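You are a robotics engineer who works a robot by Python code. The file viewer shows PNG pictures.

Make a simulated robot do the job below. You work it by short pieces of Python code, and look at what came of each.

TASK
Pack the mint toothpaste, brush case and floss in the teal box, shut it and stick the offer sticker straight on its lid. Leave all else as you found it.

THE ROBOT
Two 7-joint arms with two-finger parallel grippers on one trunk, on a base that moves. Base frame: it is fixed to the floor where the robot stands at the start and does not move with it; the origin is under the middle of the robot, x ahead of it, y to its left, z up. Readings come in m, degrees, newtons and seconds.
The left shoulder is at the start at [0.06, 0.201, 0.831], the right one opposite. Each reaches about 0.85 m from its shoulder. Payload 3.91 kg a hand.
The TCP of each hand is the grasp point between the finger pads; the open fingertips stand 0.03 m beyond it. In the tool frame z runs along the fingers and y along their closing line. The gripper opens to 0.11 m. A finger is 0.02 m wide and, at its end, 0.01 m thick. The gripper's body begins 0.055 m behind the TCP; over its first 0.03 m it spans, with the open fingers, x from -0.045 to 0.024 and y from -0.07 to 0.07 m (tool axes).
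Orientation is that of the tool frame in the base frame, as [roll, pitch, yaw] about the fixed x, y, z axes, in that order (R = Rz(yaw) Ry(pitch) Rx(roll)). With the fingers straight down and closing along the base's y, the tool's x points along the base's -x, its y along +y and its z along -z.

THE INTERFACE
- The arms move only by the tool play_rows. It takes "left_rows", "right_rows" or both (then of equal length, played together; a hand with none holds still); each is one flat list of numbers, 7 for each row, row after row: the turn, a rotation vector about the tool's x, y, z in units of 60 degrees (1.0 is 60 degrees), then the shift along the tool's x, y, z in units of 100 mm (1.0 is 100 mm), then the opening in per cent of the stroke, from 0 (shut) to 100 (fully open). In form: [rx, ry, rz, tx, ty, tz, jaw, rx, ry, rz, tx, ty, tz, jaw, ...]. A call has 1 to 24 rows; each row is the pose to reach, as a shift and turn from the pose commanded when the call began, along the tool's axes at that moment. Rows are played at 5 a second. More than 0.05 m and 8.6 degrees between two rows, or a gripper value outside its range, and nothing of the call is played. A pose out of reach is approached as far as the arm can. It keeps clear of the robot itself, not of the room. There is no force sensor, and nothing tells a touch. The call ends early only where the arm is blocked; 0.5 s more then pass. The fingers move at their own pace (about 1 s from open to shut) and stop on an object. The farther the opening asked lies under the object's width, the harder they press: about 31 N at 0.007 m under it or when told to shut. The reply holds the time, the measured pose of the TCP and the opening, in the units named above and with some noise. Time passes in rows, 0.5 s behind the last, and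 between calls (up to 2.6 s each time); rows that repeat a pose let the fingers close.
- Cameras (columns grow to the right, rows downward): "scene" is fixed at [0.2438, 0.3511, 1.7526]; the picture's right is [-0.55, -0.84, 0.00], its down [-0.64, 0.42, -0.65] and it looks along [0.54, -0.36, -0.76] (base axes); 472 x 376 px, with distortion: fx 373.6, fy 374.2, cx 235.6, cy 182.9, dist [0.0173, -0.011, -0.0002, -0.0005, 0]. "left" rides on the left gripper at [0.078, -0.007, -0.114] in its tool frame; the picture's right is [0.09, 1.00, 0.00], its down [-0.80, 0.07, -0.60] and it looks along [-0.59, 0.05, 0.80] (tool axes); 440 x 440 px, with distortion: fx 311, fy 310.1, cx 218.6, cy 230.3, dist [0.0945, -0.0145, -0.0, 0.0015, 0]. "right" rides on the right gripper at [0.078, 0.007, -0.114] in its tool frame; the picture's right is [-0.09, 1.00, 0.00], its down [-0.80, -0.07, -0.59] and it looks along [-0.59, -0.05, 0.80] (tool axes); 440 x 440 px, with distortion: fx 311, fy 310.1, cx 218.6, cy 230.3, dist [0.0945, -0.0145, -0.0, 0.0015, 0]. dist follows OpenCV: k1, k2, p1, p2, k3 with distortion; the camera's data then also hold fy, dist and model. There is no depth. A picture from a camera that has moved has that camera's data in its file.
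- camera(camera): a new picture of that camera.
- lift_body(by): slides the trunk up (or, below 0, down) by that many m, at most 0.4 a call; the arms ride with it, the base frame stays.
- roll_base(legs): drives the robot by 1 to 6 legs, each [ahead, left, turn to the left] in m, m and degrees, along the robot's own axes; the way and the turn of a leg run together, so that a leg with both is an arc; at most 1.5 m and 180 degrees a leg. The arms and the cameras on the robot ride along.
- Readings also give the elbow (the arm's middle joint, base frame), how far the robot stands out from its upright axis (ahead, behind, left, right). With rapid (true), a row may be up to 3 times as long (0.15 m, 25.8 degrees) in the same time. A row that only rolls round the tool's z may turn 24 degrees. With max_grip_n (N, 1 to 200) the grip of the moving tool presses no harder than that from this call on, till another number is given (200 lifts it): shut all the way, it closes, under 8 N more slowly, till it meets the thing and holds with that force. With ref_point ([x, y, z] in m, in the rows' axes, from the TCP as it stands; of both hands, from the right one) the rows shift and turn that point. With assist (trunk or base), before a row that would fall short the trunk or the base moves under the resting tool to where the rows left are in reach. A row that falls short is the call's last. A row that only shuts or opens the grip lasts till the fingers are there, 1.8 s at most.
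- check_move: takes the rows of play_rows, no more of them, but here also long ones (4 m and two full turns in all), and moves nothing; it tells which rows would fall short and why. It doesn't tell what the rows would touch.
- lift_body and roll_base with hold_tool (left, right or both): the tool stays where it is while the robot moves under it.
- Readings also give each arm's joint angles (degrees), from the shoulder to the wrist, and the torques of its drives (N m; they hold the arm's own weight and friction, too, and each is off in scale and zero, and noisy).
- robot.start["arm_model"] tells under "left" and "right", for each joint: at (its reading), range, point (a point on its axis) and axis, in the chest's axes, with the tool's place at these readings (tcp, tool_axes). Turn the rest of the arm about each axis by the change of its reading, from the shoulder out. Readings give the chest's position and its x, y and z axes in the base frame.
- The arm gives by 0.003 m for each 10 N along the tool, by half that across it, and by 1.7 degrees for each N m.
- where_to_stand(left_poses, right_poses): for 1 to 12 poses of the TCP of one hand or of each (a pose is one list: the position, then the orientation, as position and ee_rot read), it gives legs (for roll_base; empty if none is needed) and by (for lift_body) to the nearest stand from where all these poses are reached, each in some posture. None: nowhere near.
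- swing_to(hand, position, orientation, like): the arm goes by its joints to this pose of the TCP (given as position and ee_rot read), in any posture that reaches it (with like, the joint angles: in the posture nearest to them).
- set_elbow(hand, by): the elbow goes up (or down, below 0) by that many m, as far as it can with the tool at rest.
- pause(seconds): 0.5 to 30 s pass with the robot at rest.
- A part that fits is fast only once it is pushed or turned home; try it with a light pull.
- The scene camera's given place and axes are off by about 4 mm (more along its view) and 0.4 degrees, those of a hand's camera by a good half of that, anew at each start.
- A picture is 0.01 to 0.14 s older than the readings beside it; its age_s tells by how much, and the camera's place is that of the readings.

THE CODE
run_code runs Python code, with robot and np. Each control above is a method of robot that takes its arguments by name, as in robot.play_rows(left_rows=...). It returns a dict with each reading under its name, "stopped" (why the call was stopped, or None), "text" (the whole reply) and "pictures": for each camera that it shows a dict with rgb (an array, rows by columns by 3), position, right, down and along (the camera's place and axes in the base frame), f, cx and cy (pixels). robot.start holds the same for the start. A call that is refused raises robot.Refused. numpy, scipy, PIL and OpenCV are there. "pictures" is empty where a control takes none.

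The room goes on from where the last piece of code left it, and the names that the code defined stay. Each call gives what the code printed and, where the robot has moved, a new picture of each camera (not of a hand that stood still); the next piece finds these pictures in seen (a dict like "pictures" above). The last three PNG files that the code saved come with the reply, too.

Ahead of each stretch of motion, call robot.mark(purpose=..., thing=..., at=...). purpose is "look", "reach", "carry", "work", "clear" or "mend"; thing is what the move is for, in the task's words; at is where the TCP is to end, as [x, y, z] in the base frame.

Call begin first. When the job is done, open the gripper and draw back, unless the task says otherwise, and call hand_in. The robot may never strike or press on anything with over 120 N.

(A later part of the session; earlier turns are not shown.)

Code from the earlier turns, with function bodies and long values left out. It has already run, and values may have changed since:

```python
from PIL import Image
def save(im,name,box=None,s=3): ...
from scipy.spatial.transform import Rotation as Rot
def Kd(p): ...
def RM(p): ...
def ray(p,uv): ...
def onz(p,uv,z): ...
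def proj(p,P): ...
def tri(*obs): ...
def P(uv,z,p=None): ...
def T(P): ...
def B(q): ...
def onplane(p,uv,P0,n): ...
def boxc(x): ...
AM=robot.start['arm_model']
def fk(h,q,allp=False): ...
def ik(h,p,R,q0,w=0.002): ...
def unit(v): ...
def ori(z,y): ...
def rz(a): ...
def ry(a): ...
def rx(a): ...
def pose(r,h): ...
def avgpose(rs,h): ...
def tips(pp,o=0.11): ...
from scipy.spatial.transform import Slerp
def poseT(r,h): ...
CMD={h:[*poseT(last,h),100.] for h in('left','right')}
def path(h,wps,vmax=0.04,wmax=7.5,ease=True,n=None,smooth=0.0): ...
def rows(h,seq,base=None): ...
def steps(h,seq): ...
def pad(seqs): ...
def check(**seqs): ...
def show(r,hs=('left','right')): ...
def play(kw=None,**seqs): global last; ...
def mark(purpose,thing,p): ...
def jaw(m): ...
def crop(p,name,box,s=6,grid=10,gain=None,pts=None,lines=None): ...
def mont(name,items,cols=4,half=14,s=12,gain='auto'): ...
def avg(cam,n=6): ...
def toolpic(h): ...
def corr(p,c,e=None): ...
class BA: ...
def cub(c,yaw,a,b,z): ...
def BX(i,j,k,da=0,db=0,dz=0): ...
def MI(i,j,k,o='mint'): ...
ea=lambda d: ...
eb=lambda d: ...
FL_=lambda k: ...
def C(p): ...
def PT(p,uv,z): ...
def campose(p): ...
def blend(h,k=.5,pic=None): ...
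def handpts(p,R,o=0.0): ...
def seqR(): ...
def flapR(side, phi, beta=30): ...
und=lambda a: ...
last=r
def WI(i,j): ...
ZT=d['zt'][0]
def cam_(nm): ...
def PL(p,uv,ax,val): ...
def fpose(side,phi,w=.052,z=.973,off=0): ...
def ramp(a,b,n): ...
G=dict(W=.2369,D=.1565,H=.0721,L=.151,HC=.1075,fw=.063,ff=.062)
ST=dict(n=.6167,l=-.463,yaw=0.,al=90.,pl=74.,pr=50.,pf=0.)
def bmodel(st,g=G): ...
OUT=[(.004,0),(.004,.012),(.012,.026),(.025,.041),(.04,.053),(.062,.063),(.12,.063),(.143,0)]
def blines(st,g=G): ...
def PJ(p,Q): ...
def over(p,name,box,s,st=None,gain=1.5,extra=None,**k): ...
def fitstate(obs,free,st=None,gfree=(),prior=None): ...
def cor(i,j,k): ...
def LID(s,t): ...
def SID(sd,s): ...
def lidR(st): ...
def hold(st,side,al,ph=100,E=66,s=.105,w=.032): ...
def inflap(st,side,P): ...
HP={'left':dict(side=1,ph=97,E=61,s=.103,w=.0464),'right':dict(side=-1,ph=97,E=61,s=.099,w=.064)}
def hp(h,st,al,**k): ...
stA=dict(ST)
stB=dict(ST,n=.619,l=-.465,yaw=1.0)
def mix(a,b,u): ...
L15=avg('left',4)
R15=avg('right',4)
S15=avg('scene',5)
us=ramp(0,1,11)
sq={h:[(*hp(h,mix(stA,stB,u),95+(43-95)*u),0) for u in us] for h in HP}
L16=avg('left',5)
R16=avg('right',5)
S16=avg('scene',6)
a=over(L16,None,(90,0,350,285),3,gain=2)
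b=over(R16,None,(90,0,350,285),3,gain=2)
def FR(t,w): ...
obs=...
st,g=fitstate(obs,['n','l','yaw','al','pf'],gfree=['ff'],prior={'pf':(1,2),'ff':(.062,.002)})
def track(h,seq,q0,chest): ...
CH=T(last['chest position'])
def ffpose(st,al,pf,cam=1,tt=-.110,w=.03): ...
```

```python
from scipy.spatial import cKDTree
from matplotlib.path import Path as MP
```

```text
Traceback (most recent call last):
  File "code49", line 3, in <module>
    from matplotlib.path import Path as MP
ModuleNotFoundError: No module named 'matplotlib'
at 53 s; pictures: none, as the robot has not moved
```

```python
from scipy.spatial import cKDTree
m=bmodel(ST); o=m[3](0,0); e1=m[3](1,0)-o; e2=m[3](0,1)-o
for uv in[(266,180.5),(272,179.3),(277.5,178),(281.5,175.5),(284,172.5),(290,165),(300,136.3),(305,134.5),(311,132.7),(312.5,134.5)]:
    X=T(onplane(C(S16),uv,B(o),B(np.cross(e1,e2))))-o; print(uv,round(X@e1,4),round(X@e2,4))
def boxsurf(lo,hi,st=.004):
    ax=[np.linspace(a,b,max(2,int(np.ceil((b-a)/st))+1)) for a,b in zip(lo,hi)]; g=np.stack(np.meshgrid(*ax,indexing='ij'),-1).reshape(-1,3)
    return g[((g<=np.array(lo)+1e-9)|(g>=np.array(hi)-1e-9)).any(1)]
BODY=np.vstack([boxsurf([-.024,-.07,-.115],[.024,.07,-.055]),boxsurf([-.045,-.025,-.11],[-.024,.025,-.055]),boxsurf([.055,-.025,-.145],[.105,.025,-.10]),
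  np.array([[.048*np.cos(a),.048*np.sin(a),z] for a in np.linspace(0,6.28,40) for z in np.linspace(-.25,-.115,25)])])
def fingers(o): return [np.vstack([boxsurf([-.0095,o/2,.002],[.0095,o/2+.0095,.03],.002),boxsurf([-.0105,o/2,-.055],[.0105,o/2+.015,.002],.003)])*[1,s,1] for s in(1,-1)]
def boxcloud(st):
    W,lid,side,front=bmodel(st); w,D,H=G['W']/2,G['D'],G['H']; out={}
    out['walls']=W(np.vstack([boxsurf([0,-w,0],[.0025,w,H],.003),boxsurf([D-.0025,-w,0],[D,w,H],.003),boxsurf([0,w-.008,0],[D,w,H],.003),boxsurf([0,-w,0],[D,-w+.008,H],.003)]))
    out['lid']=np.array([lid(s,t) for s in np.linspace(0,G['L'],45) for t in np.linspace(-G['HC'],G['HC'],60)])
    Oa=np.array(OUT); out['side']=np.array([side(sd,s,w_) for sd in(1,-1) for s in np.linspace(.002,.1453,60) for w_ in np.linspace(0,np.interp(s,Oa[:,0],Oa[:,1]),22)])
    out['front']=np.array([front(t,w_) for w_ in np.linspace(0,G['ff'],25) for t in np.linspace(-1,1,70)*(.102-.025+np.sqrt(max(0,.025**2-max(0,w_-.037)**2)))])
    return {k:cKDTree(v) for k,v in out.items()}
def clear(seq,st,every=1):
    bc=boxcloud(st) if isinstance(st,dict) else None
    for i,(p_,R_,j_) in enumerate(seq):
        if i%every and i!=len(seq)-1: continue
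        b=bc or boxcloud(st[i]); Fs=[p_+f@R_.T for f in fingers(max(j_*.0011,.002))]; Bd=p_+BODY@R_.T
        print(i,p_.round(3),'fing',{k:[int(round(t.query(f)[0].min()*1000)) for f in Fs] for k,t in b.items()},'body',{k:int(t.query(Bd)[0].min()*1000) for k,t in b.items()},'table',int((min(Bd[:,2].min(),Fs[0][:,2].min(),Fs[1][:,2].min())-ZT)*1000))
AL1=37.
p0_,R0_=CMD['right'][:2]; pe,Re=ffpose(ST,AL1,1,-1,tt=-.152)
sl=Slerp([0,1],Rot.from_matrix([R0_,Re])); c0=list(CMD['right']); j=jaw(.014); CMD['right'][2]=j
sR=[(p0_,R0_,j)]+path('right',[(p0_+[-.022,-.003,.012],R0_,j,.02),([.605,-.61,.94],sl(.35).as_matrix(),jaw(.03)),(pe,Re,jaw(.035))],smooth=1); CMD['right']=c0
# left keeps its pinch and turns on about the hinge
def about(st,p_,R_,dal):
    W,lid,_,_=bmodel(st); Hn=lid(0,0); Rr=Rot.from_rotvec(rz(st['yaw'])@[0,np.radians(dal),0]).as_matrix(); return Hn+Rr@(p_-Hn),Rr@R_
als=[ST['al']]*3+list(ramp(ST['al'],AL1,4)); als+=[AL1]*(len(sR)-len(als))
sL=[(*about(ST,*CMD['left'][:2],a-ST['al']),0) for a in als]
check(left=sL,right=sR)
clear(sR,[dict(ST,al=a,pr=88) for a in als]); clear(sL[-1:],dict(ST,al=AL1))
```

```text
(266, 180.5) 0.1021 0.0072
(272, 179.3) 0.1027 0.0313
(277.5, 178) 0.1022 0.0519
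(281.5, 175.5) 0.0942 0.0613
(284, 172.5) 0.0821 0.0622
(290, 165) 0.0507 0.0635
(300, 136.3) -0.1069 0.0026
(305, 134.5) -0.1081 0.0218
(311, 132.7) -0.1071 0.0457
(312.5, 134.5) -0.0919 0.0601
{'left': array([0.006, 2.601]), 'right': array([0.015, 7.387])} 19 rows
every row is in reach
0 [ 0.641 -0.563  0.9  ] fing {'walls': [19, 7], 'lid': [51, 54], 'side': [14, 1], 'front': [72, 75]} body {'walls': 39, 'lid': 70, 'side': 57, 'front': 62} table 17
1 [ 0.63  -0.564  0.905] fing {'walls': [22, 13], 'lid': [55, 58], 'side': [13, 1], 'front': [71, 74]} body {'walls': 51, 'lid': 80, 'side': 70, 'front': 65} table 23
2 [ 0.618 -0.567  0.913] fing {'walls': [28, 21], 'lid': [58, 60], 'side': [12, 3], 'front': [65, 68]} body {'walls': 66, 'lid': 93, 'side': 83, 'front': 70} table 29
3 [ 0.613 -0.574  0.92 ] fing {'walls': [33, 30], 'lid': [54, 55], 'side': [11, 9], 'front': [57, 60]} body {'walls': 71, 'lid': 99, 'side': 89, 'front': 71} table 29
4 [ 0.61  -0.585  0.925] fing {'walls': [38, 39], 'lid': [46, 48], 'side': [11, 19], 'front': [47, 51]} body {'walls': 75, 'lid': 103, 'side': 93, 'front': 70} table 28
5 [ 0.607 -0.596  0.93 ] fing {'walls': [43, 48], 'lid': [39, 43], 'side': [16, 29], 'front': [39, 46]} body {'walls': 80, 'lid': 107, 'side': 97, 'front': 72} table 26
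6 [ 0.606 -0.605  0.935] fing {'walls': [48, 58], 'lid': [36, 43], 'side': [22, 37], 'front': [37, 46]} body {'walls': 84, 'lid': 113, 'side': 102, 'front': 79} table 25
7 [ 0.605 -0.61   0.939] fing {'walls': [52, 66], 'lid': [37, 43], 'side': [27, 41], 'front': [36, 46]} body {'walls': 87, 'lid': 118, 'side': 105, 'front': 87} table 24
8 [ 0.605 -0.611  0.944] fing {'walls': [56, 71], 'lid': [38, 40], 'side': [30, 40], 'front': [34, 42]} body {'walls': 88, 'lid': 120, 'side': 106, 'front': 92} table 24
9 [ 0.606 -0.612  0.949] fing {'walls': [60, 77], 'lid': [40, 38], 'side': [32, 39], 'front': [33, 38]} body {'walls': 89, 'lid': 120, 'side': 107, 'front': 97} table 25
10 [ 0.607 -0.613  0.953] fing {'walls': [63, 83], 'lid': [41, 36], 'side': [35, 37], 'front': [31, 35]} body {'walls': 89, 'lid': 120, 'side': 107, 'front': 100} table 28
11 [ 0.608 -0.614  0.958] fing {'walls': [67, 88], 'lid': [42, 34], 'side': [36, 36], 'front': [30, 32]} body {'walls': 90, 'lid': 118, 'side': 107, 'front': 103} table 33
12 [ 0.61  -0.615  0.962] fing {'walls': [69, 94], 'lid': [41, 31], 'side': [38, 34], 'front': [29, 29]} body {'walls': 90, 'lid': 115, 'side': 106, 'front': 104} table 40
13 [ 0.613 -0.615  0.966] fing {'walls': [71, 99], 'lid': [40, 30], 'side': [39, 33], 'front': [28, 27]} body {'walls': 90, 'lid': 112, 'side': 105, 'front': 105} table 48
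14 [ 0.616 -0.616  0.971] fing {'walls': [74, 103], 'lid': [38, 29], 'side': [39, 33], 'front': [28, 26]} body {'walls': 90, 'lid': 109, 'side': 105, 'front': 105} table 58
15 [ 0.62  -0.616  0.974] fing {'walls': [76, 108], 'lid': [36, 29], 'side': [38, 33], 'front': [27, 25]} body {'walls': 90, 'lid': 105, 'side': 104, 'front': 105} table 70
16 [ 0.625 -0.616  0.978] fing {'walls': [78, 112], 'lid': [34, 30], 'side': [37, 34], 'front': [27, 26]} body {'walls': 92, 'lid': 103, 'side': 103, 'front': 104} table 82
17 [ 0.629 -0.617  0.981] fing {'walls': [80, 115], 'lid': [32, 31], 'side': [35, 35], 'front': [27, 26]} body {'walls': 95, 'lid': 101, 'side': 101, 'front': 104} table 92
18 [ 0.631 -0.617  0.982] fing {'walls': [80, 116], 'lid': [31, 31], 'side': [35, 35], 'front': [27, 27]} body {'walls': 96, 'lid': 100, 'side': 101, 'front': 105} table 97
0 [ 0.642 -0.364  0.898] fing {'walls': [9, 15], 'lid': [36, 35], 'side': [2, 0], 'front': [57, 55]} body {'walls': 30, 'lid': 59, 'side': 53, 'front': 45} table 0
at 53 s; pictures: scene
```

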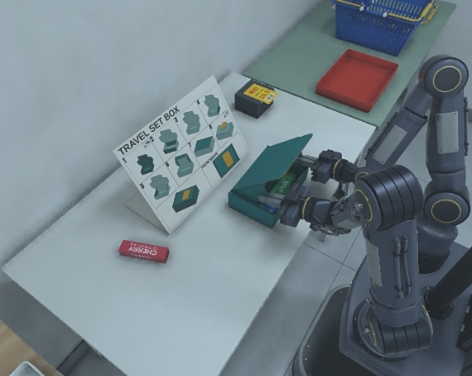

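```python
mark('reach','front flap of the teal box lid',ffpose(ST,AL1,1,-1)[0])
r=play(left=sL,right=sR)
L17=avg('left',4); R17=avg('right',6); S17=avg('scene',6); print(campose(L17)[0],campose(R17)[0])
ST.update(al=AL1,pr=88)
over(R17,'a.png',(60,0,400,285),4,gain=2,grid=20); over(S17,'b.png',(205,110,345,240),8)
```

```text
left T [ 0.6424 -0.3639  0.8974] err mm [ 0.2  0.  -0.4] deg [ 0.2 -0.2 -0.2] open 0.0029 q [-47.1, 44.4, -11.2, 132.5, 45.3, -77.4, -11.5] tq [-2.92, -8.23, 0.84, -3.28, -0.13, -0.39, 0.08] elb [ 0.4  -0.29  1.22]
right T [ 0.6305 -0.6165  0.9826] err mm [-0.9 -0.   0.3] deg [ 0.  -0.1  0. ] open 0.0343 q [22.8, 30.9, -1.3, 92.1, -120.1, -98.7, -3.7] tq [-3.35, -14.09, 0.73, -2.32, 0.84, -0.74, 0.0] elb [ 0.39 -0.78  1.18]
t 58.5 stopped None chest z 0.9303
[ 0.6436 -0.363   0.8989] [ 0.6294 -0.6172  0.9829]
at 59 s; pictures: scene, right, left, a.png, b.png
```

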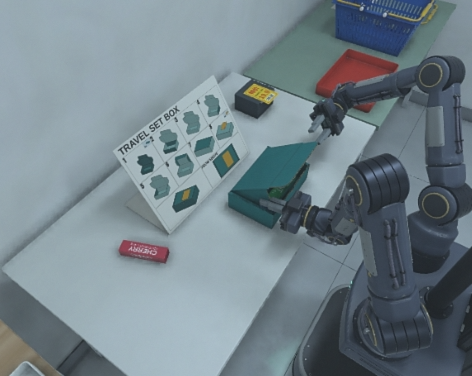

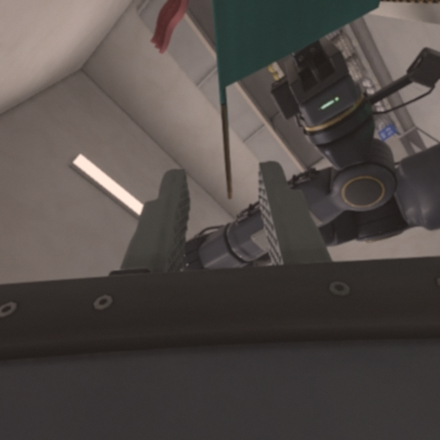

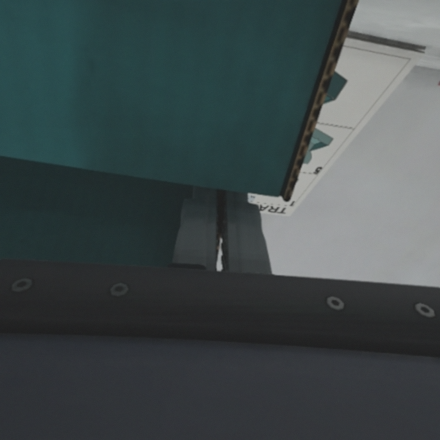

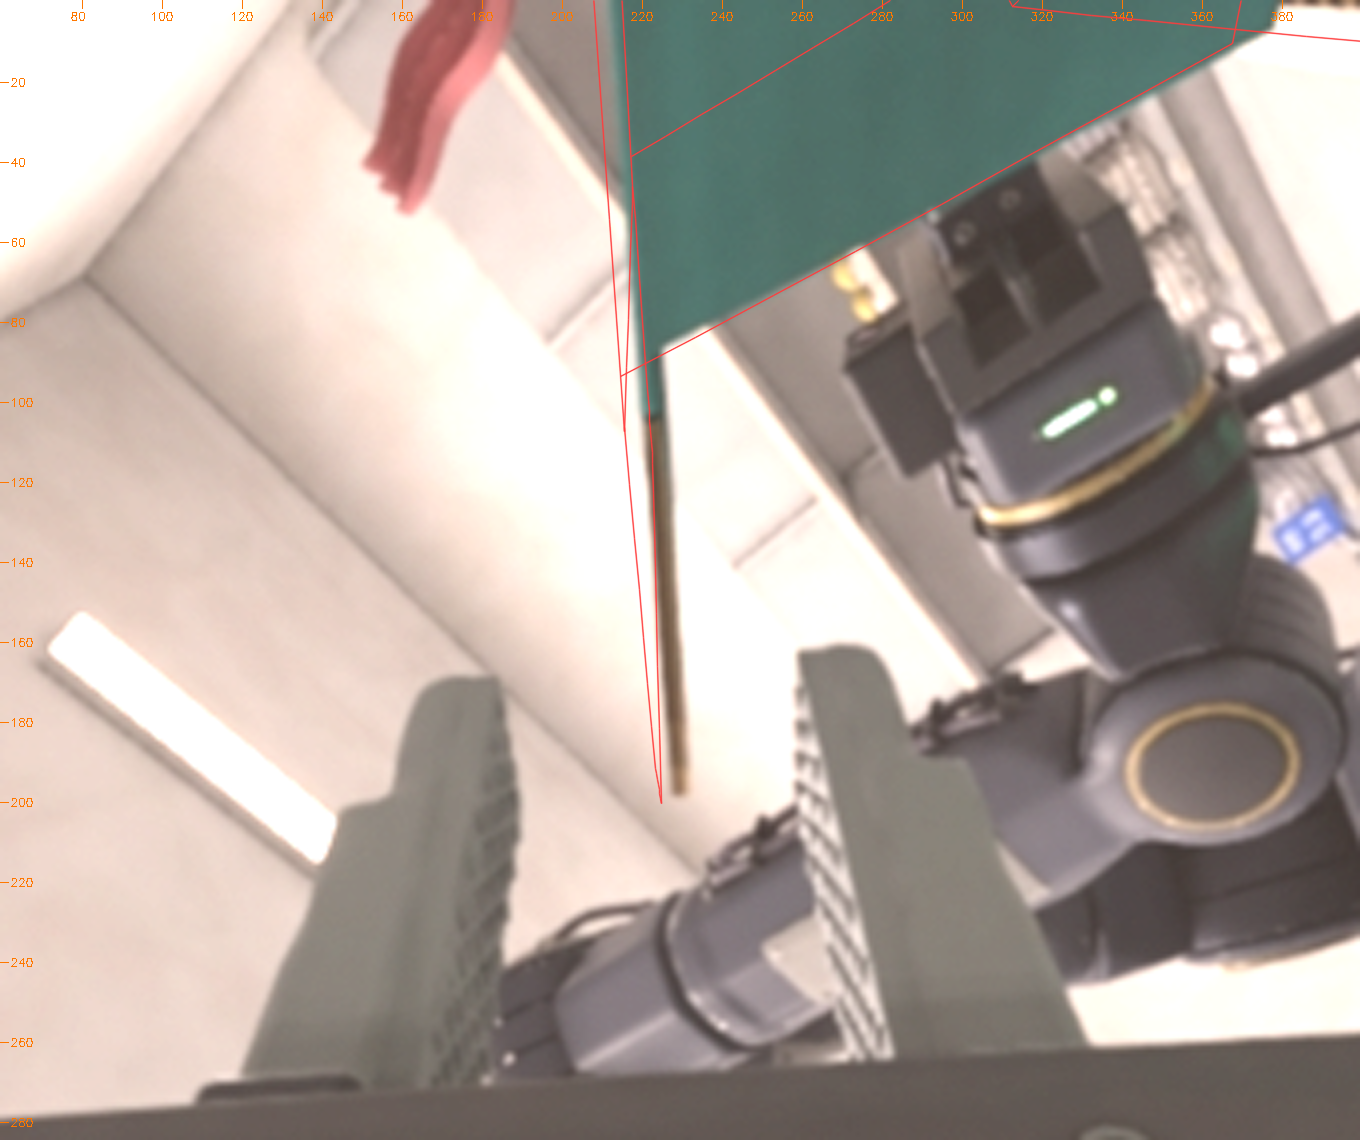

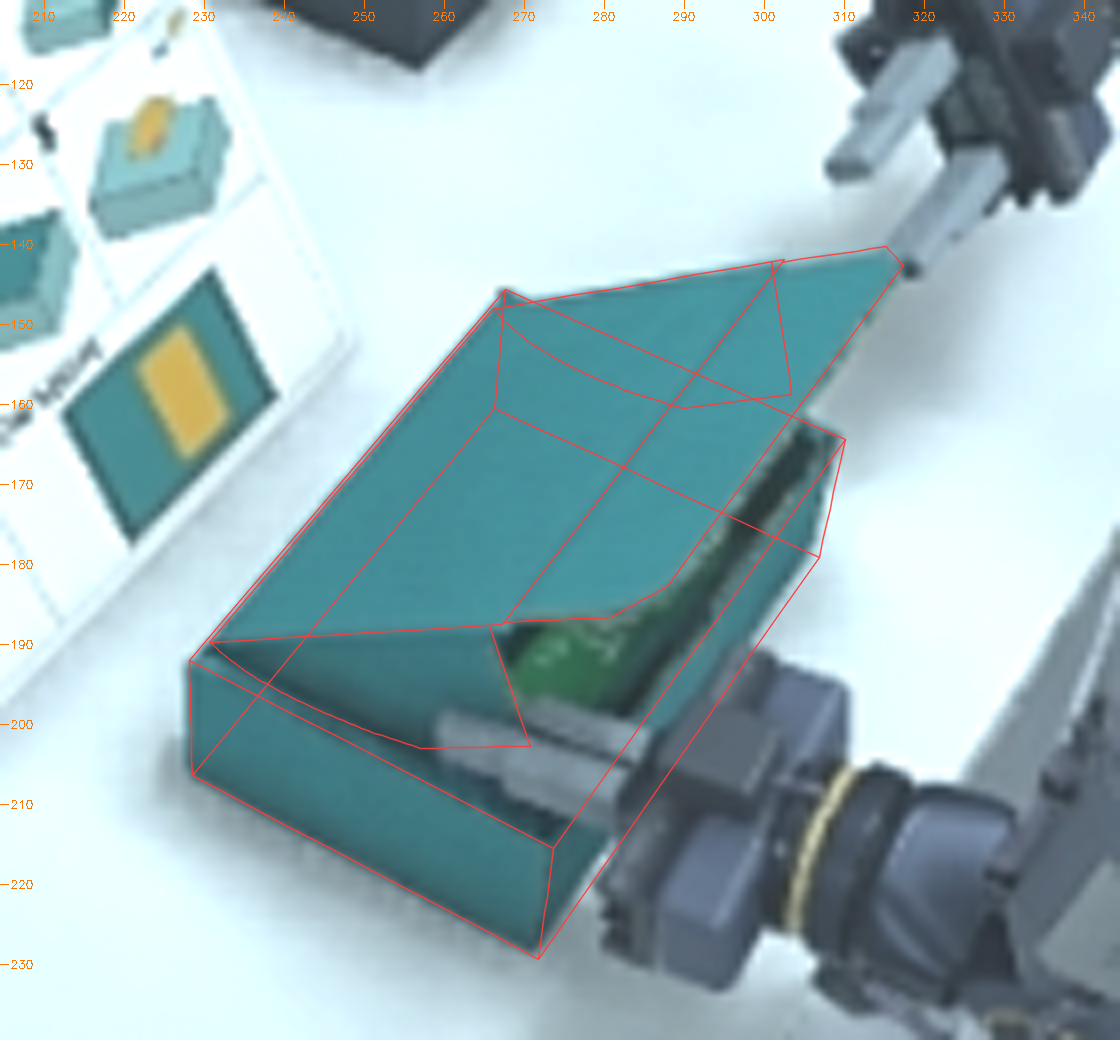

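```python
obs=[(S17,(271.9,229.3),cor(0,1,0)),(S17,(228,206.3),cor(1,1,0)),(S17,(228,191.7),cor(1,1,1)),(S17,(267.3,145.2),cor(1,-1,1)),
 (L17,(289,201),cor(0,1,1)),(L17,(359,2),cor(0,1,0),cor(0,1,1)),(S17,(309.8,164.5),cor(0,-1,1)),
 (R17,(223,104),FR(-.104,0)),(R17,(227.3,160),FR(-.104,0),FR(-.104,.04)),(R17,(229.3,190),FR(-.104,0),FR(-.104,.04)),(R17,(214.5,10),LID(0,-1),LID(1,-1)),
 (R17,(378,7.5),SID(-1,.1202)),(R17,(225,86),SID(-1,.1202),lambda m,g:m[1](.1453,-g['HC']))]
st,g=fitstate(obs,['n','l','yaw','al','pf','pr'],gfree=['L'],prior={'pf':(1,2),'pr':(88,2),'L':(.151,.001)})
ST.update(st); G['L']=g['L']
CMD['right'][0]=campose(R17)[0]*.7+poseT(last,'right')[0]*.3
def vpose(st,al,pf,o=.042,w=.037,gap=.001,back=0.,t=0.,E=None):
    """left hand straddles the front crease: lower pad edge on the flap at w, upper pad edge just over the lid"""
    q=dict(st,al=al,pf=pf); W,lid,side,front=bmodel(q); Rz=rz(st['yaw'])
    dv=front(0,1)-front(0,0); nrm=np.cross(Rz@[0,1.,0],dv); Pl=front(t,w)+nrm*.0013
    up=lid(0,0,-1)-lid(0,0,0)
    def fr(E):
        a=np.radians(E); return Rz@[np.cos(a),0,-np.sin(a)],Rz@[np.sin(a),0,np.cos(a)]
    if E is None:
        from scipy.optimize import brentq
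        E=brentq(lambda E:(Pl+fr(E)[1]*o-lid(0,0))@up-.0013-gap,20,110)
    z,u=fr(E); R=ori(z,u); 
    if R[1,0]<0: R=ori(z,-u)
    return Pl+u*o/2-z*(.03+back),R,E
for al,pf in[(30,84),(30,95),(28,104),(22,104),(18,104)]: print(al,pf,vpose(ST,al,pf)[0],round(vpose(ST,al,pf)[2],1))
A0=ST['al']; P0=ST['pf']
pin=ffpose(ST,A0,P0,-1); sRa=path('right',[(*pin,jaw(.012))],n=4)+[(*pin,0)]
us=[0]*4+list(ramp(0,1,12)); sts=[dict(ST,al=A0+(31-A0)*u**2,pf=P0+(84-P0)*u,pl=88) for u in us]
sRb=[(*ffpose(ST,s['al'],s['pf'],-1),0) for s in sts]
p0_,R0_=CMD['left'][:2]; pv,Rv,Ev=vpose(ST,31,84,back=.045); sl=Slerp([0,1],Rot.from_matrix([R0_,Rv])); c0=list(CMD['left']); j=jaw(.028); CMD['left'][2]=j
sLb=[(p0_,R0_,j)]+path('left',[(p0_+[-.04,0,.008],ry(8)@R0_,j,.03),([.548,-.375,.922],sl(.2).as_matrix()@np.eye(3),j,.035),([.535,-.43,.965],sl(.65).as_matrix(),jaw(.036)),(pv,Rv,jaw(.042))],smooth=1,n=len(us)-1); CMD['left']=c0
print(Ev,pv); check(right=sRa+sRb,left=[tuple(CMD['left'])]*len(sRa)+sLb); print(steps('left',sLb))
clear(sLb,sts); clear(sRb,sts,3)
```

```text
{'n': 0.6192, 'l': -0.4633, 'yaw': 0.5275, 'al': 35.8347, 'pl': 97.0, 'pr': 86.2081, 'pf': 0.6232} {'L': 0.151} res [-0.8  0.4  0.3  0.2 -0.2  0.6  0.5  0.9 -0.1  0.2 -0.6  0.4  0.3 -0.5  0.1 -0.1  0.2  0.1 -0.9 -1.   1.7 -0.2 -0.9 -0. ]
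30 84 [ 0.6192 -0.4633  0.9565] 51.9
30 95 [ 0.6244 -0.4633  0.9526] 50.8
28 104 [ 0.629  -0.4633  0.9455] 51.5
22 104 [ 0.6223 -0.4633  0.9298] 45.5
18 104 [ 0.6187 -0.4634  0.9191] 41.5
52.92814350187756 [ 0.5935 -0.4636  0.9951]
{'right': array([0.017, 8.421]), 'left': array([0.031, 8.386])} 21 rows
left hand would fall short: row 21 (row 21: joint 7 at its end (1 is at the shoulder); short by 0.01 m and 3.0 degrees; another posture of the arm reaches the last pose; with assist the robot looks for a place from which the rows are in reach)
(np.float64(0.030964977425231688), np.float64(8.386372925479618))
0 [ 0.642 -0.364  0.898] fing {'walls': [9, 17], 'lid': [38, 32], 'side': [4, 19], 'front': [57, 51]} body {'walls': 30, 'lid': 58, 'side': 54, 'front': 41} table 0
1 [ 0.623 -0.364  0.901] fing {'walls': [11, 18], 'lid': [47, 41], 'side': [6, 19], 'front': [58, 53]} body {'walls': 51, 'lid': 73, 'side': 74, 'front': 45} table 11
2 [ 0.593 -0.364  0.908] fing {'walls': [16, 18], 'lid': [60, 57], 'side': [21, 28], 'front': [61, 57]} body {'walls': 84, 'lid': 99, 'side': 104, 'front': 57} table 27
3 [ 0.564 -0.369  0.915] fing {'walls': [37, 36], 'lid': [71, 73], 'side': [49, 56], 'front': [68, 70]} body {'walls': 117, 'lid': 129, 'side': 133, 'front': 83} table 33
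4 [ 0.548 -0.375  0.922] fing {'walls': [54, 53], 'lid': [78, 84], 'side': [65, 75], 'front': [66, 73]} body {'walls': 133, 'lid': 145, 'side': 149, 'front': 94} table 39
5 [ 0.544 -0.382  0.929] fing {'walls': [62, 61], 'lid': [77, 88], 'side': [70, 85], 'front': [53, 66]} body {'walls': 140, 'lid': 147, 'side': 151, 'front': 89} table 54
6 [ 0.54  -0.392  0.937] fing {'walls': [69, 68], 'lid': [76, 91], 'side': [75, 95], 'front': [38, 56]} body {'walls': 146, 'lid': 144, 'side': 150, 'front': 87} table 72
7 [ 0.538 -0.402  0.945] fing {'walls': [77, 75], 'lid': [75, 94], 'side': [81, 105], 'front': [23, 47]} body {'walls': 154, 'lid': 143, 'side': 149, 'front': 88} table 91
8 [ 0.536 -0.413  0.952] fing {'walls': [84, 82], 'lid': [75, 97], 'side': [88, 115], 'front': [13, 40]} body {'walls': 161, 'lid': 143, 'side': 148, 'front': 92} table 113
9 [ 0.535 -0.424  0.96 ] fing {'walls': [90, 88], 'lid': [74, 99], 'side': [94, 124], 'front': [17, 37]} body {'walls': 168, 'lid': 142, 'side': 148, 'front': 98} table 119
10 [ 0.535 -0.433  0.967] fing {'walls': [96, 93], 'lid': [73, 100], 'side': [99, 130], 'front': [26, 40]} body {'walls': 174, 'lid': 142, 'side': 148, 'front': 108} table 124
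11 [ 0.542 -0.441  0.974] fing {'walls': [99, 94], 'lid': [67, 96], 'side': [100, 131], 'front': [36, 41]} body {'walls': 176, 'lid': 139, 'side': 147, 'front': 117} table 129
12 [ 0.555 -0.449  0.981] fing {'walls': [100, 91], 'lid': [56, 85], 'side': [99, 127], 'front': [44, 41]} body {'walls': 174, 'lid': 134, 'side': 146, 'front': 123} table 135
13 [ 0.572 -0.456  0.988] fing {'walls': [103, 87], 'lid': [44, 70], 'side': [100, 120], 'front': [44, 44]} body {'walls': 170, 'lid': 127, 'side': 148, 'front': 127} table 142
14 [ 0.587 -0.461  0.993] fing {'walls': [107, 85], 'lid': [38, 57], 'side': [104, 115], 'front': [38, 46]} body {'walls': 167, 'lid': 123, 'side': 145, 'front': 123} table 147
15 [ 0.594 -0.464  0.995] fing {'walls': [109, 84], 'lid': [37, 51], 'side': [106, 112], 'front': [37, 45]} body {'walls': 166, 'lid': 121, 'side': 140, 'front': 121} table 150
0 [ 0.629 -0.573  0.979] fing {'walls': [86, 99], 'lid': [20, 20], 'side': [25, 25], 'front': [1, 1]} body {'walls': 58, 'lid': 58, 'side': 59, 'front': 63} table 95
3 [ 0.629 -0.573  0.979] fing {'walls': [86, 99], 'lid': [20, 20], 'side': [25, 25], 'front': [1, 1]} body {'walls': 58, 'lid': 58, 'side': 59, 'front': 63} table 95
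6 [ 0.624 -0.573  0.97 ] fing {'walls': [77, 93], 'lid': [20, 20], 'side': [25, 25], 'front': [1, 1]} body {'walls': 51, 'lid': 58, 'side': 56, 'front': 63} table 93
9 [ 0.622 -0.573  0.955] fing {'walls': [64, 81], 'lid': [20, 20], 'side': [18, 24], 'front': [1, 1]} body {'walls': 47, 'lid': 58, 'side': 54, 'front': 63} table 80
12 [ 0.624 -0.573  0.94 ] fing {'walls': [46, 60], 'lid': [20, 20], 'side': [9, 20], 'front': [1, 1]} body {'walls': 46, 'lid': 58, 'side': 54, 'front': 63} table 65
15 [ 0.628 -0.573  0.927] fing {'walls': [35, 45], 'lid': [20, 20], 'side': [2, 15], 'front': [1, 1]} body {'walls': 46, 'lid': 58, 'side': 54, 'front': 63} table 63
at 59 s; pictures: scene
```

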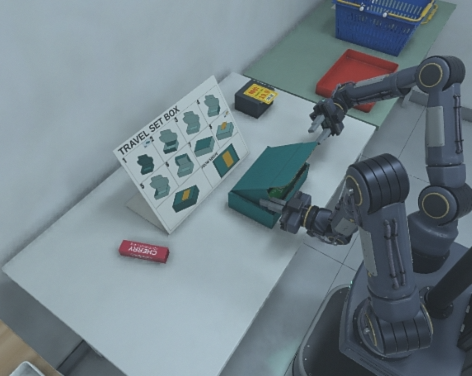

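```python
_vp=vpose
def vpose(*a,**k):
    p_,R_,E=_vp(*a,**k); return p_,R_@rz(180),E
FK=dict(cam=-1,tt=-.1135,w=.033); PH=81.
pin=ffpose(ST,A0,P0,**FK); sRa=path('right',[(*pin,jaw(.012))],n=4)+[(*pin,0)]
us=[0]*4+list(ramp(0,1,13)); sts=[dict(ST,al=A0+(31-A0)*u**2,pf=P0+(PH-P0)*u,pl=88) for u in us]
sRb=[(*ffpose(ST,s['al'],s['pf'],**FK),0) for s in sts]
p0_,R0_=CMD['left'][:2]; pv,Rv,Ev=vpose(ST,31,PH,back=.03); R1_=ry(8)@R0_; sl=Slerp([0,1],Rot.from_matrix([R1_,Rv])); c0=list(CMD['left']); j=jaw(.028); CMD['left'][2]=j
sLb=[(p0_,R0_,j)]+path('left',[(p0_+[-.04,0,.008],R1_,j,.03),([.548,-.375,.92],sl(.15).as_matrix(),j,.035),([.528,-.425,.955],sl(.6).as_matrix(),jaw(.036)),(pv,Rv,jaw(.042))],smooth=1,n=len(us)-1); CMD['left']=c0
print(Ev,pv,Rv[:,0]); check(right=sRa+sRb,left=[tuple(CMD['left'])]*len(sRa)+sLb); print(steps('left',sLb))
print(track('left',sLb,last['left_joint angles'],CH)[::2])
clear(sLb,sts); clear(sRb[-1:],sts[-1]); clear([(*sRb[-1][:2],jaw(.007))],sts[-1])
```

```text
54.07007567678049 [ 0.6023 -0.4635  0.9848] [ 0.0092 -1.      0.    ]
{'right': array([0.015, 7.471]), 'left': array([0.034, 6.837])} 22 rows
every row is in reach
(np.float64(0.03385870551907757), np.float64(6.8372426913895215))
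[[-47.  45. -11. 132.  46. -77. -12.]
 [-51.  36.  -7. 137.  57. -70. -19.]
 [-58.  30.   1. 138.  78. -71. -17.]
 [-59.  26.   4. 132.  90. -69. -17.]
 [-59.  25.   6. 126. 101. -68. -15.]
 [-58.  23.   7. 121. 109. -66. -13.]
 [-55.  23.   7. 114. 116. -63. -11.]
 [-50.  25.   6. 106. 123. -59. -12.]
 [-47.  26.   6. 100. 127. -57. -12.]]
0 [ 0.642 -0.364  0.898] fing {'walls': [9, 17], 'lid': [38, 32], 'side': [4, 19], 'front': [57, 51]} body {'walls': 30, 'lid': 58, 'side': 54, 'front': 41} table 0
1 [ 0.628 -0.364  0.901] fing {'walls': [10, 18], 'lid': [45, 39], 'side': [5, 19], 'front': [58, 52]} body {'walls': 46, 'lid': 69, 'side': 69, 'front': 44} table 8
2 [ 0.601 -0.364  0.906] fing {'walls': [13, 18], 'lid': [58, 52], 'side': [14, 22], 'front': [61, 55]} body {'walls': 75, 'lid': 90, 'side': 96, 'front': 51} table 25
3 [ 0.568 -0.368  0.913] fing {'walls': [33, 32], 'lid': [75, 66], 'side': [47, 48], 'front': [74, 64]} body {'walls': 108, 'lid': 118, 'side': 127, 'front': 72} table 37
4 [ 0.547 -0.376  0.921] fing {'walls': [54, 52], 'lid': [90, 78], 'side': [69, 69], 'front': [81, 67]} body {'walls': 129, 'lid': 133, 'side': 147, 'front': 81} table 51
5 [ 0.541 -0.383  0.927] fing {'walls': [63, 61], 'lid': [95, 79], 'side': [77, 78], 'front': [76, 58]} body {'walls': 137, 'lid': 136, 'side': 152, 'front': 76} table 65
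6 [ 0.536 -0.391  0.933] fing {'walls': [71, 69], 'lid': [100, 80], 'side': [85, 86], 'front': [69, 47]} body {'walls': 146, 'lid': 138, 'side': 157, 'front': 76} table 80
7 [ 0.532 -0.4    0.939] fing {'walls': [78, 76], 'lid': [104, 81], 'side': [93, 93], 'front': [62, 35]} body {'walls': 153, 'lid': 140, 'side': 161, 'front': 79} table 97
8 [ 0.53  -0.409  0.945] fing {'walls': [84, 81], 'lid': [107, 82], 'side': [101, 100], 'front': [56, 25]} body {'walls': 160, 'lid': 141, 'side': 164, 'front': 82} table 105
9 [ 0.528 -0.418  0.95 ] fing {'walls': [90, 86], 'lid': [110, 81], 'side': [108, 105], 'front': [52, 19]} body {'walls': 166, 'lid': 141, 'side': 166, 'front': 88} table 109
10 [ 0.528 -0.426  0.956] fing {'walls': [94, 91], 'lid': [111, 80], 'side': [115, 109], 'front': [50, 21]} body {'walls': 171, 'lid': 141, 'side': 166, 'front': 98} table 113
11 [ 0.533 -0.434  0.962] fing {'walls': [94, 92], 'lid': [108, 74], 'side': [118, 110], 'front': [46, 24]} body {'walls': 173, 'lid': 137, 'side': 162, 'front': 106} table 117
12 [ 0.544 -0.441  0.967] fing {'walls': [90, 91], 'lid': [98, 63], 'side': [117, 106], 'front': [40, 29]} body {'walls': 171, 'lid': 130, 'side': 156, 'front': 111} table 122
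13 [ 0.559 -0.449  0.973] fing {'walls': [83, 90], 'lid': [84, 48], 'side': [113, 102], 'front': [34, 34]} body {'walls': 166, 'lid': 123, 'side': 148, 'front': 114} table 127
14 [ 0.579 -0.456  0.979] fing {'walls': [76, 92], 'lid': [66, 33], 'side': [109, 99], 'front': [32, 31]} body {'walls': 160, 'lid': 115, 'side': 137, 'front': 115} table 133
15 [ 0.595 -0.461  0.983] fing {'walls': [73, 97], 'lid': [50, 25], 'side': [108, 100], 'front': [32, 25]} body {'walls': 156, 'lid': 109, 'side': 130, 'front': 109} table 137
16 [ 0.602 -0.464  0.985] fing {'walls': [72, 99], 'lid': [43, 23], 'side': [108, 101], 'front': [30, 23]} body {'walls': 154, 'lid': 107, 'side': 128, 'front': 107} table 140
0 [ 0.625 -0.577  0.926] fing {'walls': [33, 44], 'lid': [23, 23], 'side': [5, 18], 'front': [1, 1]} body {'walls': 50, 'lid': 62, 'side': 57, 'front': 66} table 60
0 [ 0.625 -0.577  0.926] fing {'walls': [32, 46], 'lid': [23, 23], 'side': [4, 20], 'front': [4, 4]} body {'walls': 50, 'lid': 62, 'side': 57, 'front': 66} table 60
at 59 s; pictures: scene
```

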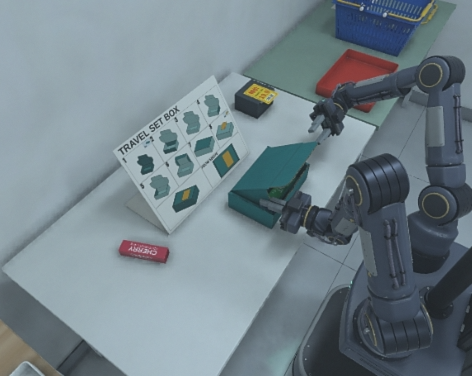

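```python
mark('reach','front flap of the teal box lid',pin[0])
r=play(dict(max_grip_n=12),right=sRa)
if not r['stopped'] and 0.001<r['right_opening']<0.005:
    mark('work','front flap of the teal box lid',sRb[-1][0])
    r=play(left=sLb,right=sRb)
    ST.update(sts[-1])
L18=avg('left',6); R18=avg('right',6); S18=avg('scene',6); print(campose(L18)[0],campose(R18)[0])
over(R18,'a.png',(60,0,440,285),3.5,gain=2,grid=20); over(L18,'b.png',(0,0,440,285),3,gain=1.8,grid=20); over(S18,'c.png',(205,110,345,240),8)
```

```text
right T [ 0.6264 -0.5753  0.9802] err mm [ 0.   1.5 -0.8] deg [-0.2  0.1  0.1] open 0.0018 q [19.3, 29.9, 0.1, 97.0, -118.2, -92.8, -5.7] tq [-3.53, -13.65, 1.03, -2.05, 0.83, -1.09, 0.01] elb [ 0.4  -0.77  1.18]
t 60.6 stopped None chest z 0.9303
left T [ 0.601  -0.4619  0.9812] err mm [-1.3  1.6 -3.6] deg [ 0.2 -0.1 -0. ] open 0.0415 q [-46.7, 25.5, 6.7, 101.4, 126.5, -57.6, -11.4] tq [-2.8, -9.19, 1.5, -7.27, -0.59, 0.21, 0.1] elb [ 0.34 -0.21  1.25]
right T [ 0.6266 -0.5751  0.9252] err mm [ 1.5  1.7 -0.9] deg [-0.5  0.6 -0.2] open 0.0051 q [28.1, 36.6, 8.8, 98.0, -123.4, -87.1, -95.6] tq [-3.47, -14.61, 1.87, -2.04, 1.06, -1.37, -0.41] elb [ 0.41 -0.8   1.15]
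t 65.9 stopped None chest z 0.9303
[ 0.602  -0.4619  0.9836] [ 0.6258 -0.576   0.9237]
at 66 s; pictures: scene, right, left, a.png, b.png, c.png
```

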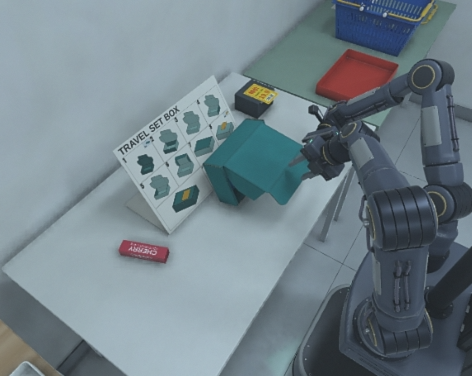

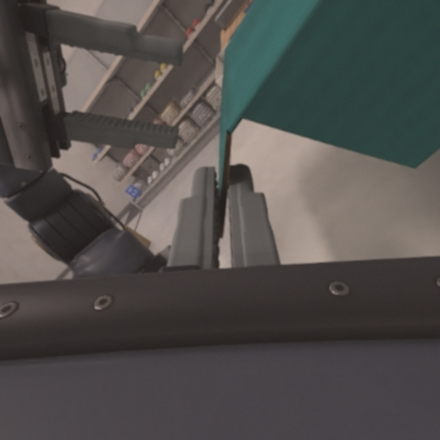

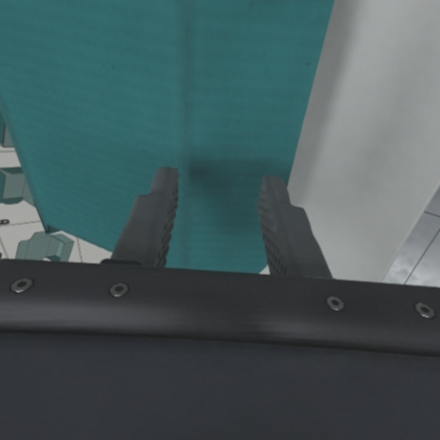

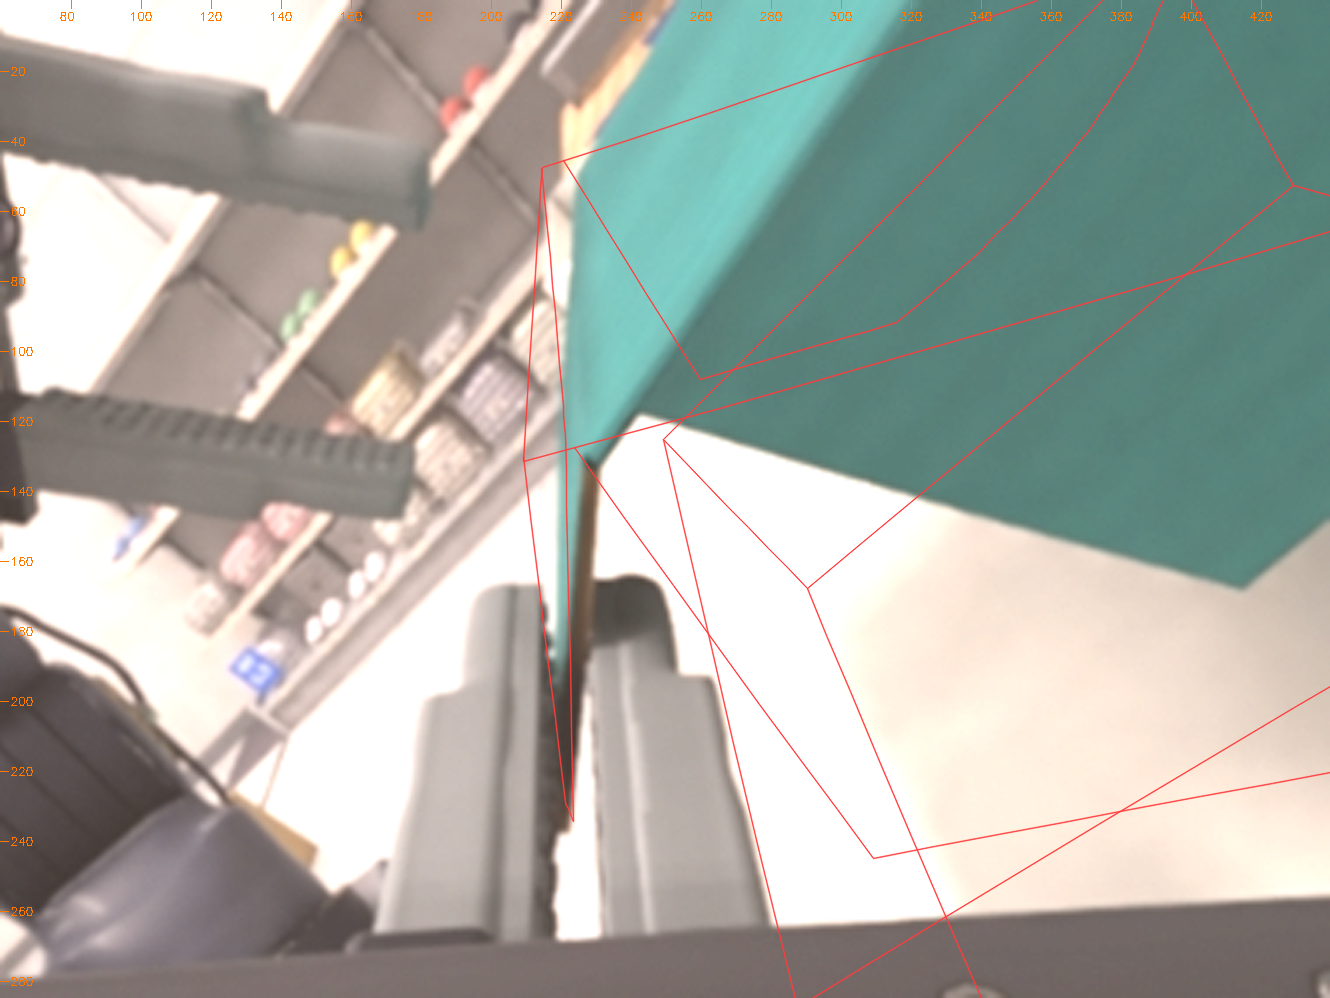

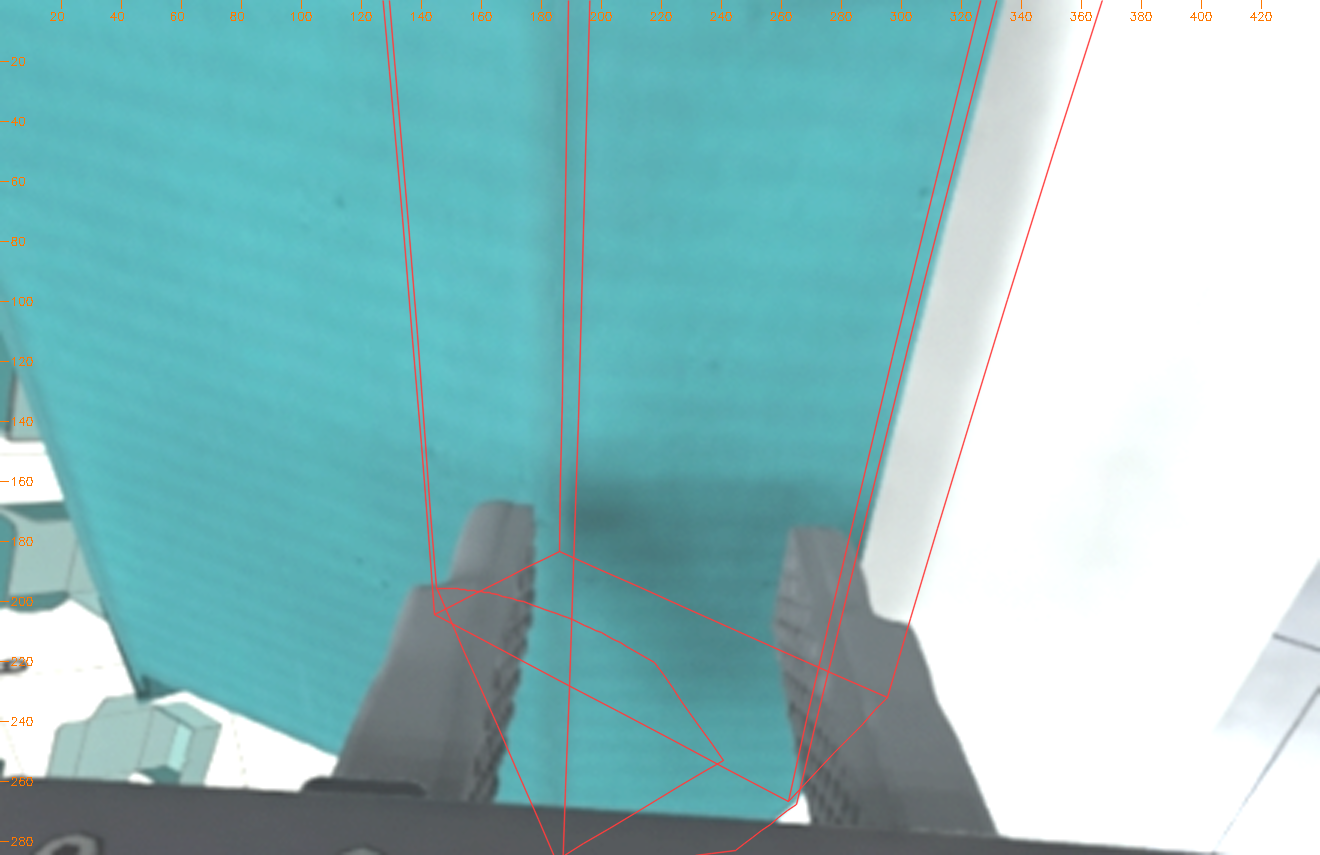

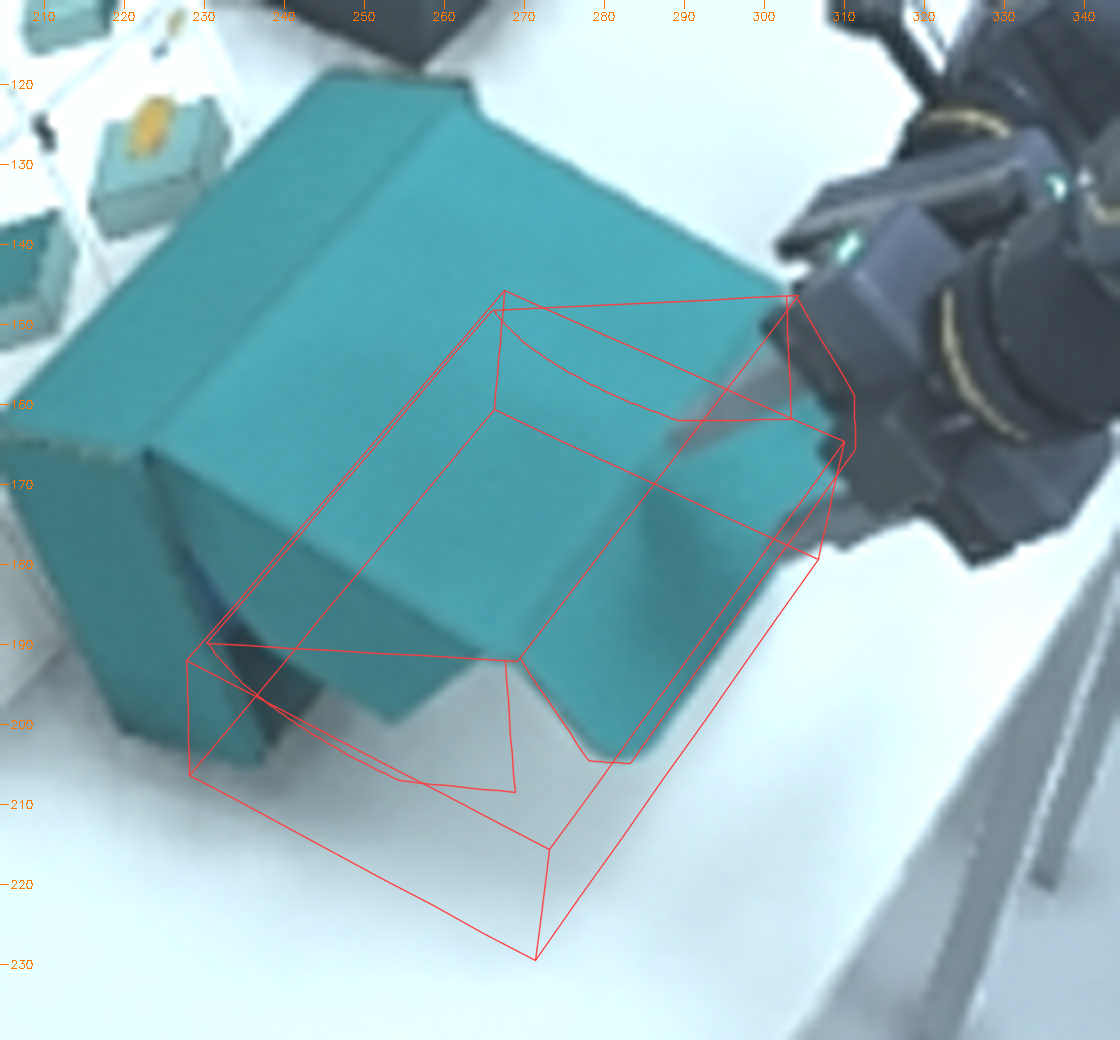

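```python
S18=avg('scene',12)
crop(S18,'a.png',(185,100,325,240),9,gain='auto')
crop(S18,'b.png',(195,150,275,220),16,gain=2.6,grid=5)
crop(L18,'c.png',(0,100,200,285),6,gain=1.8)
```

```text
at 66 s; pictures: a.png, b.png, c.png
```

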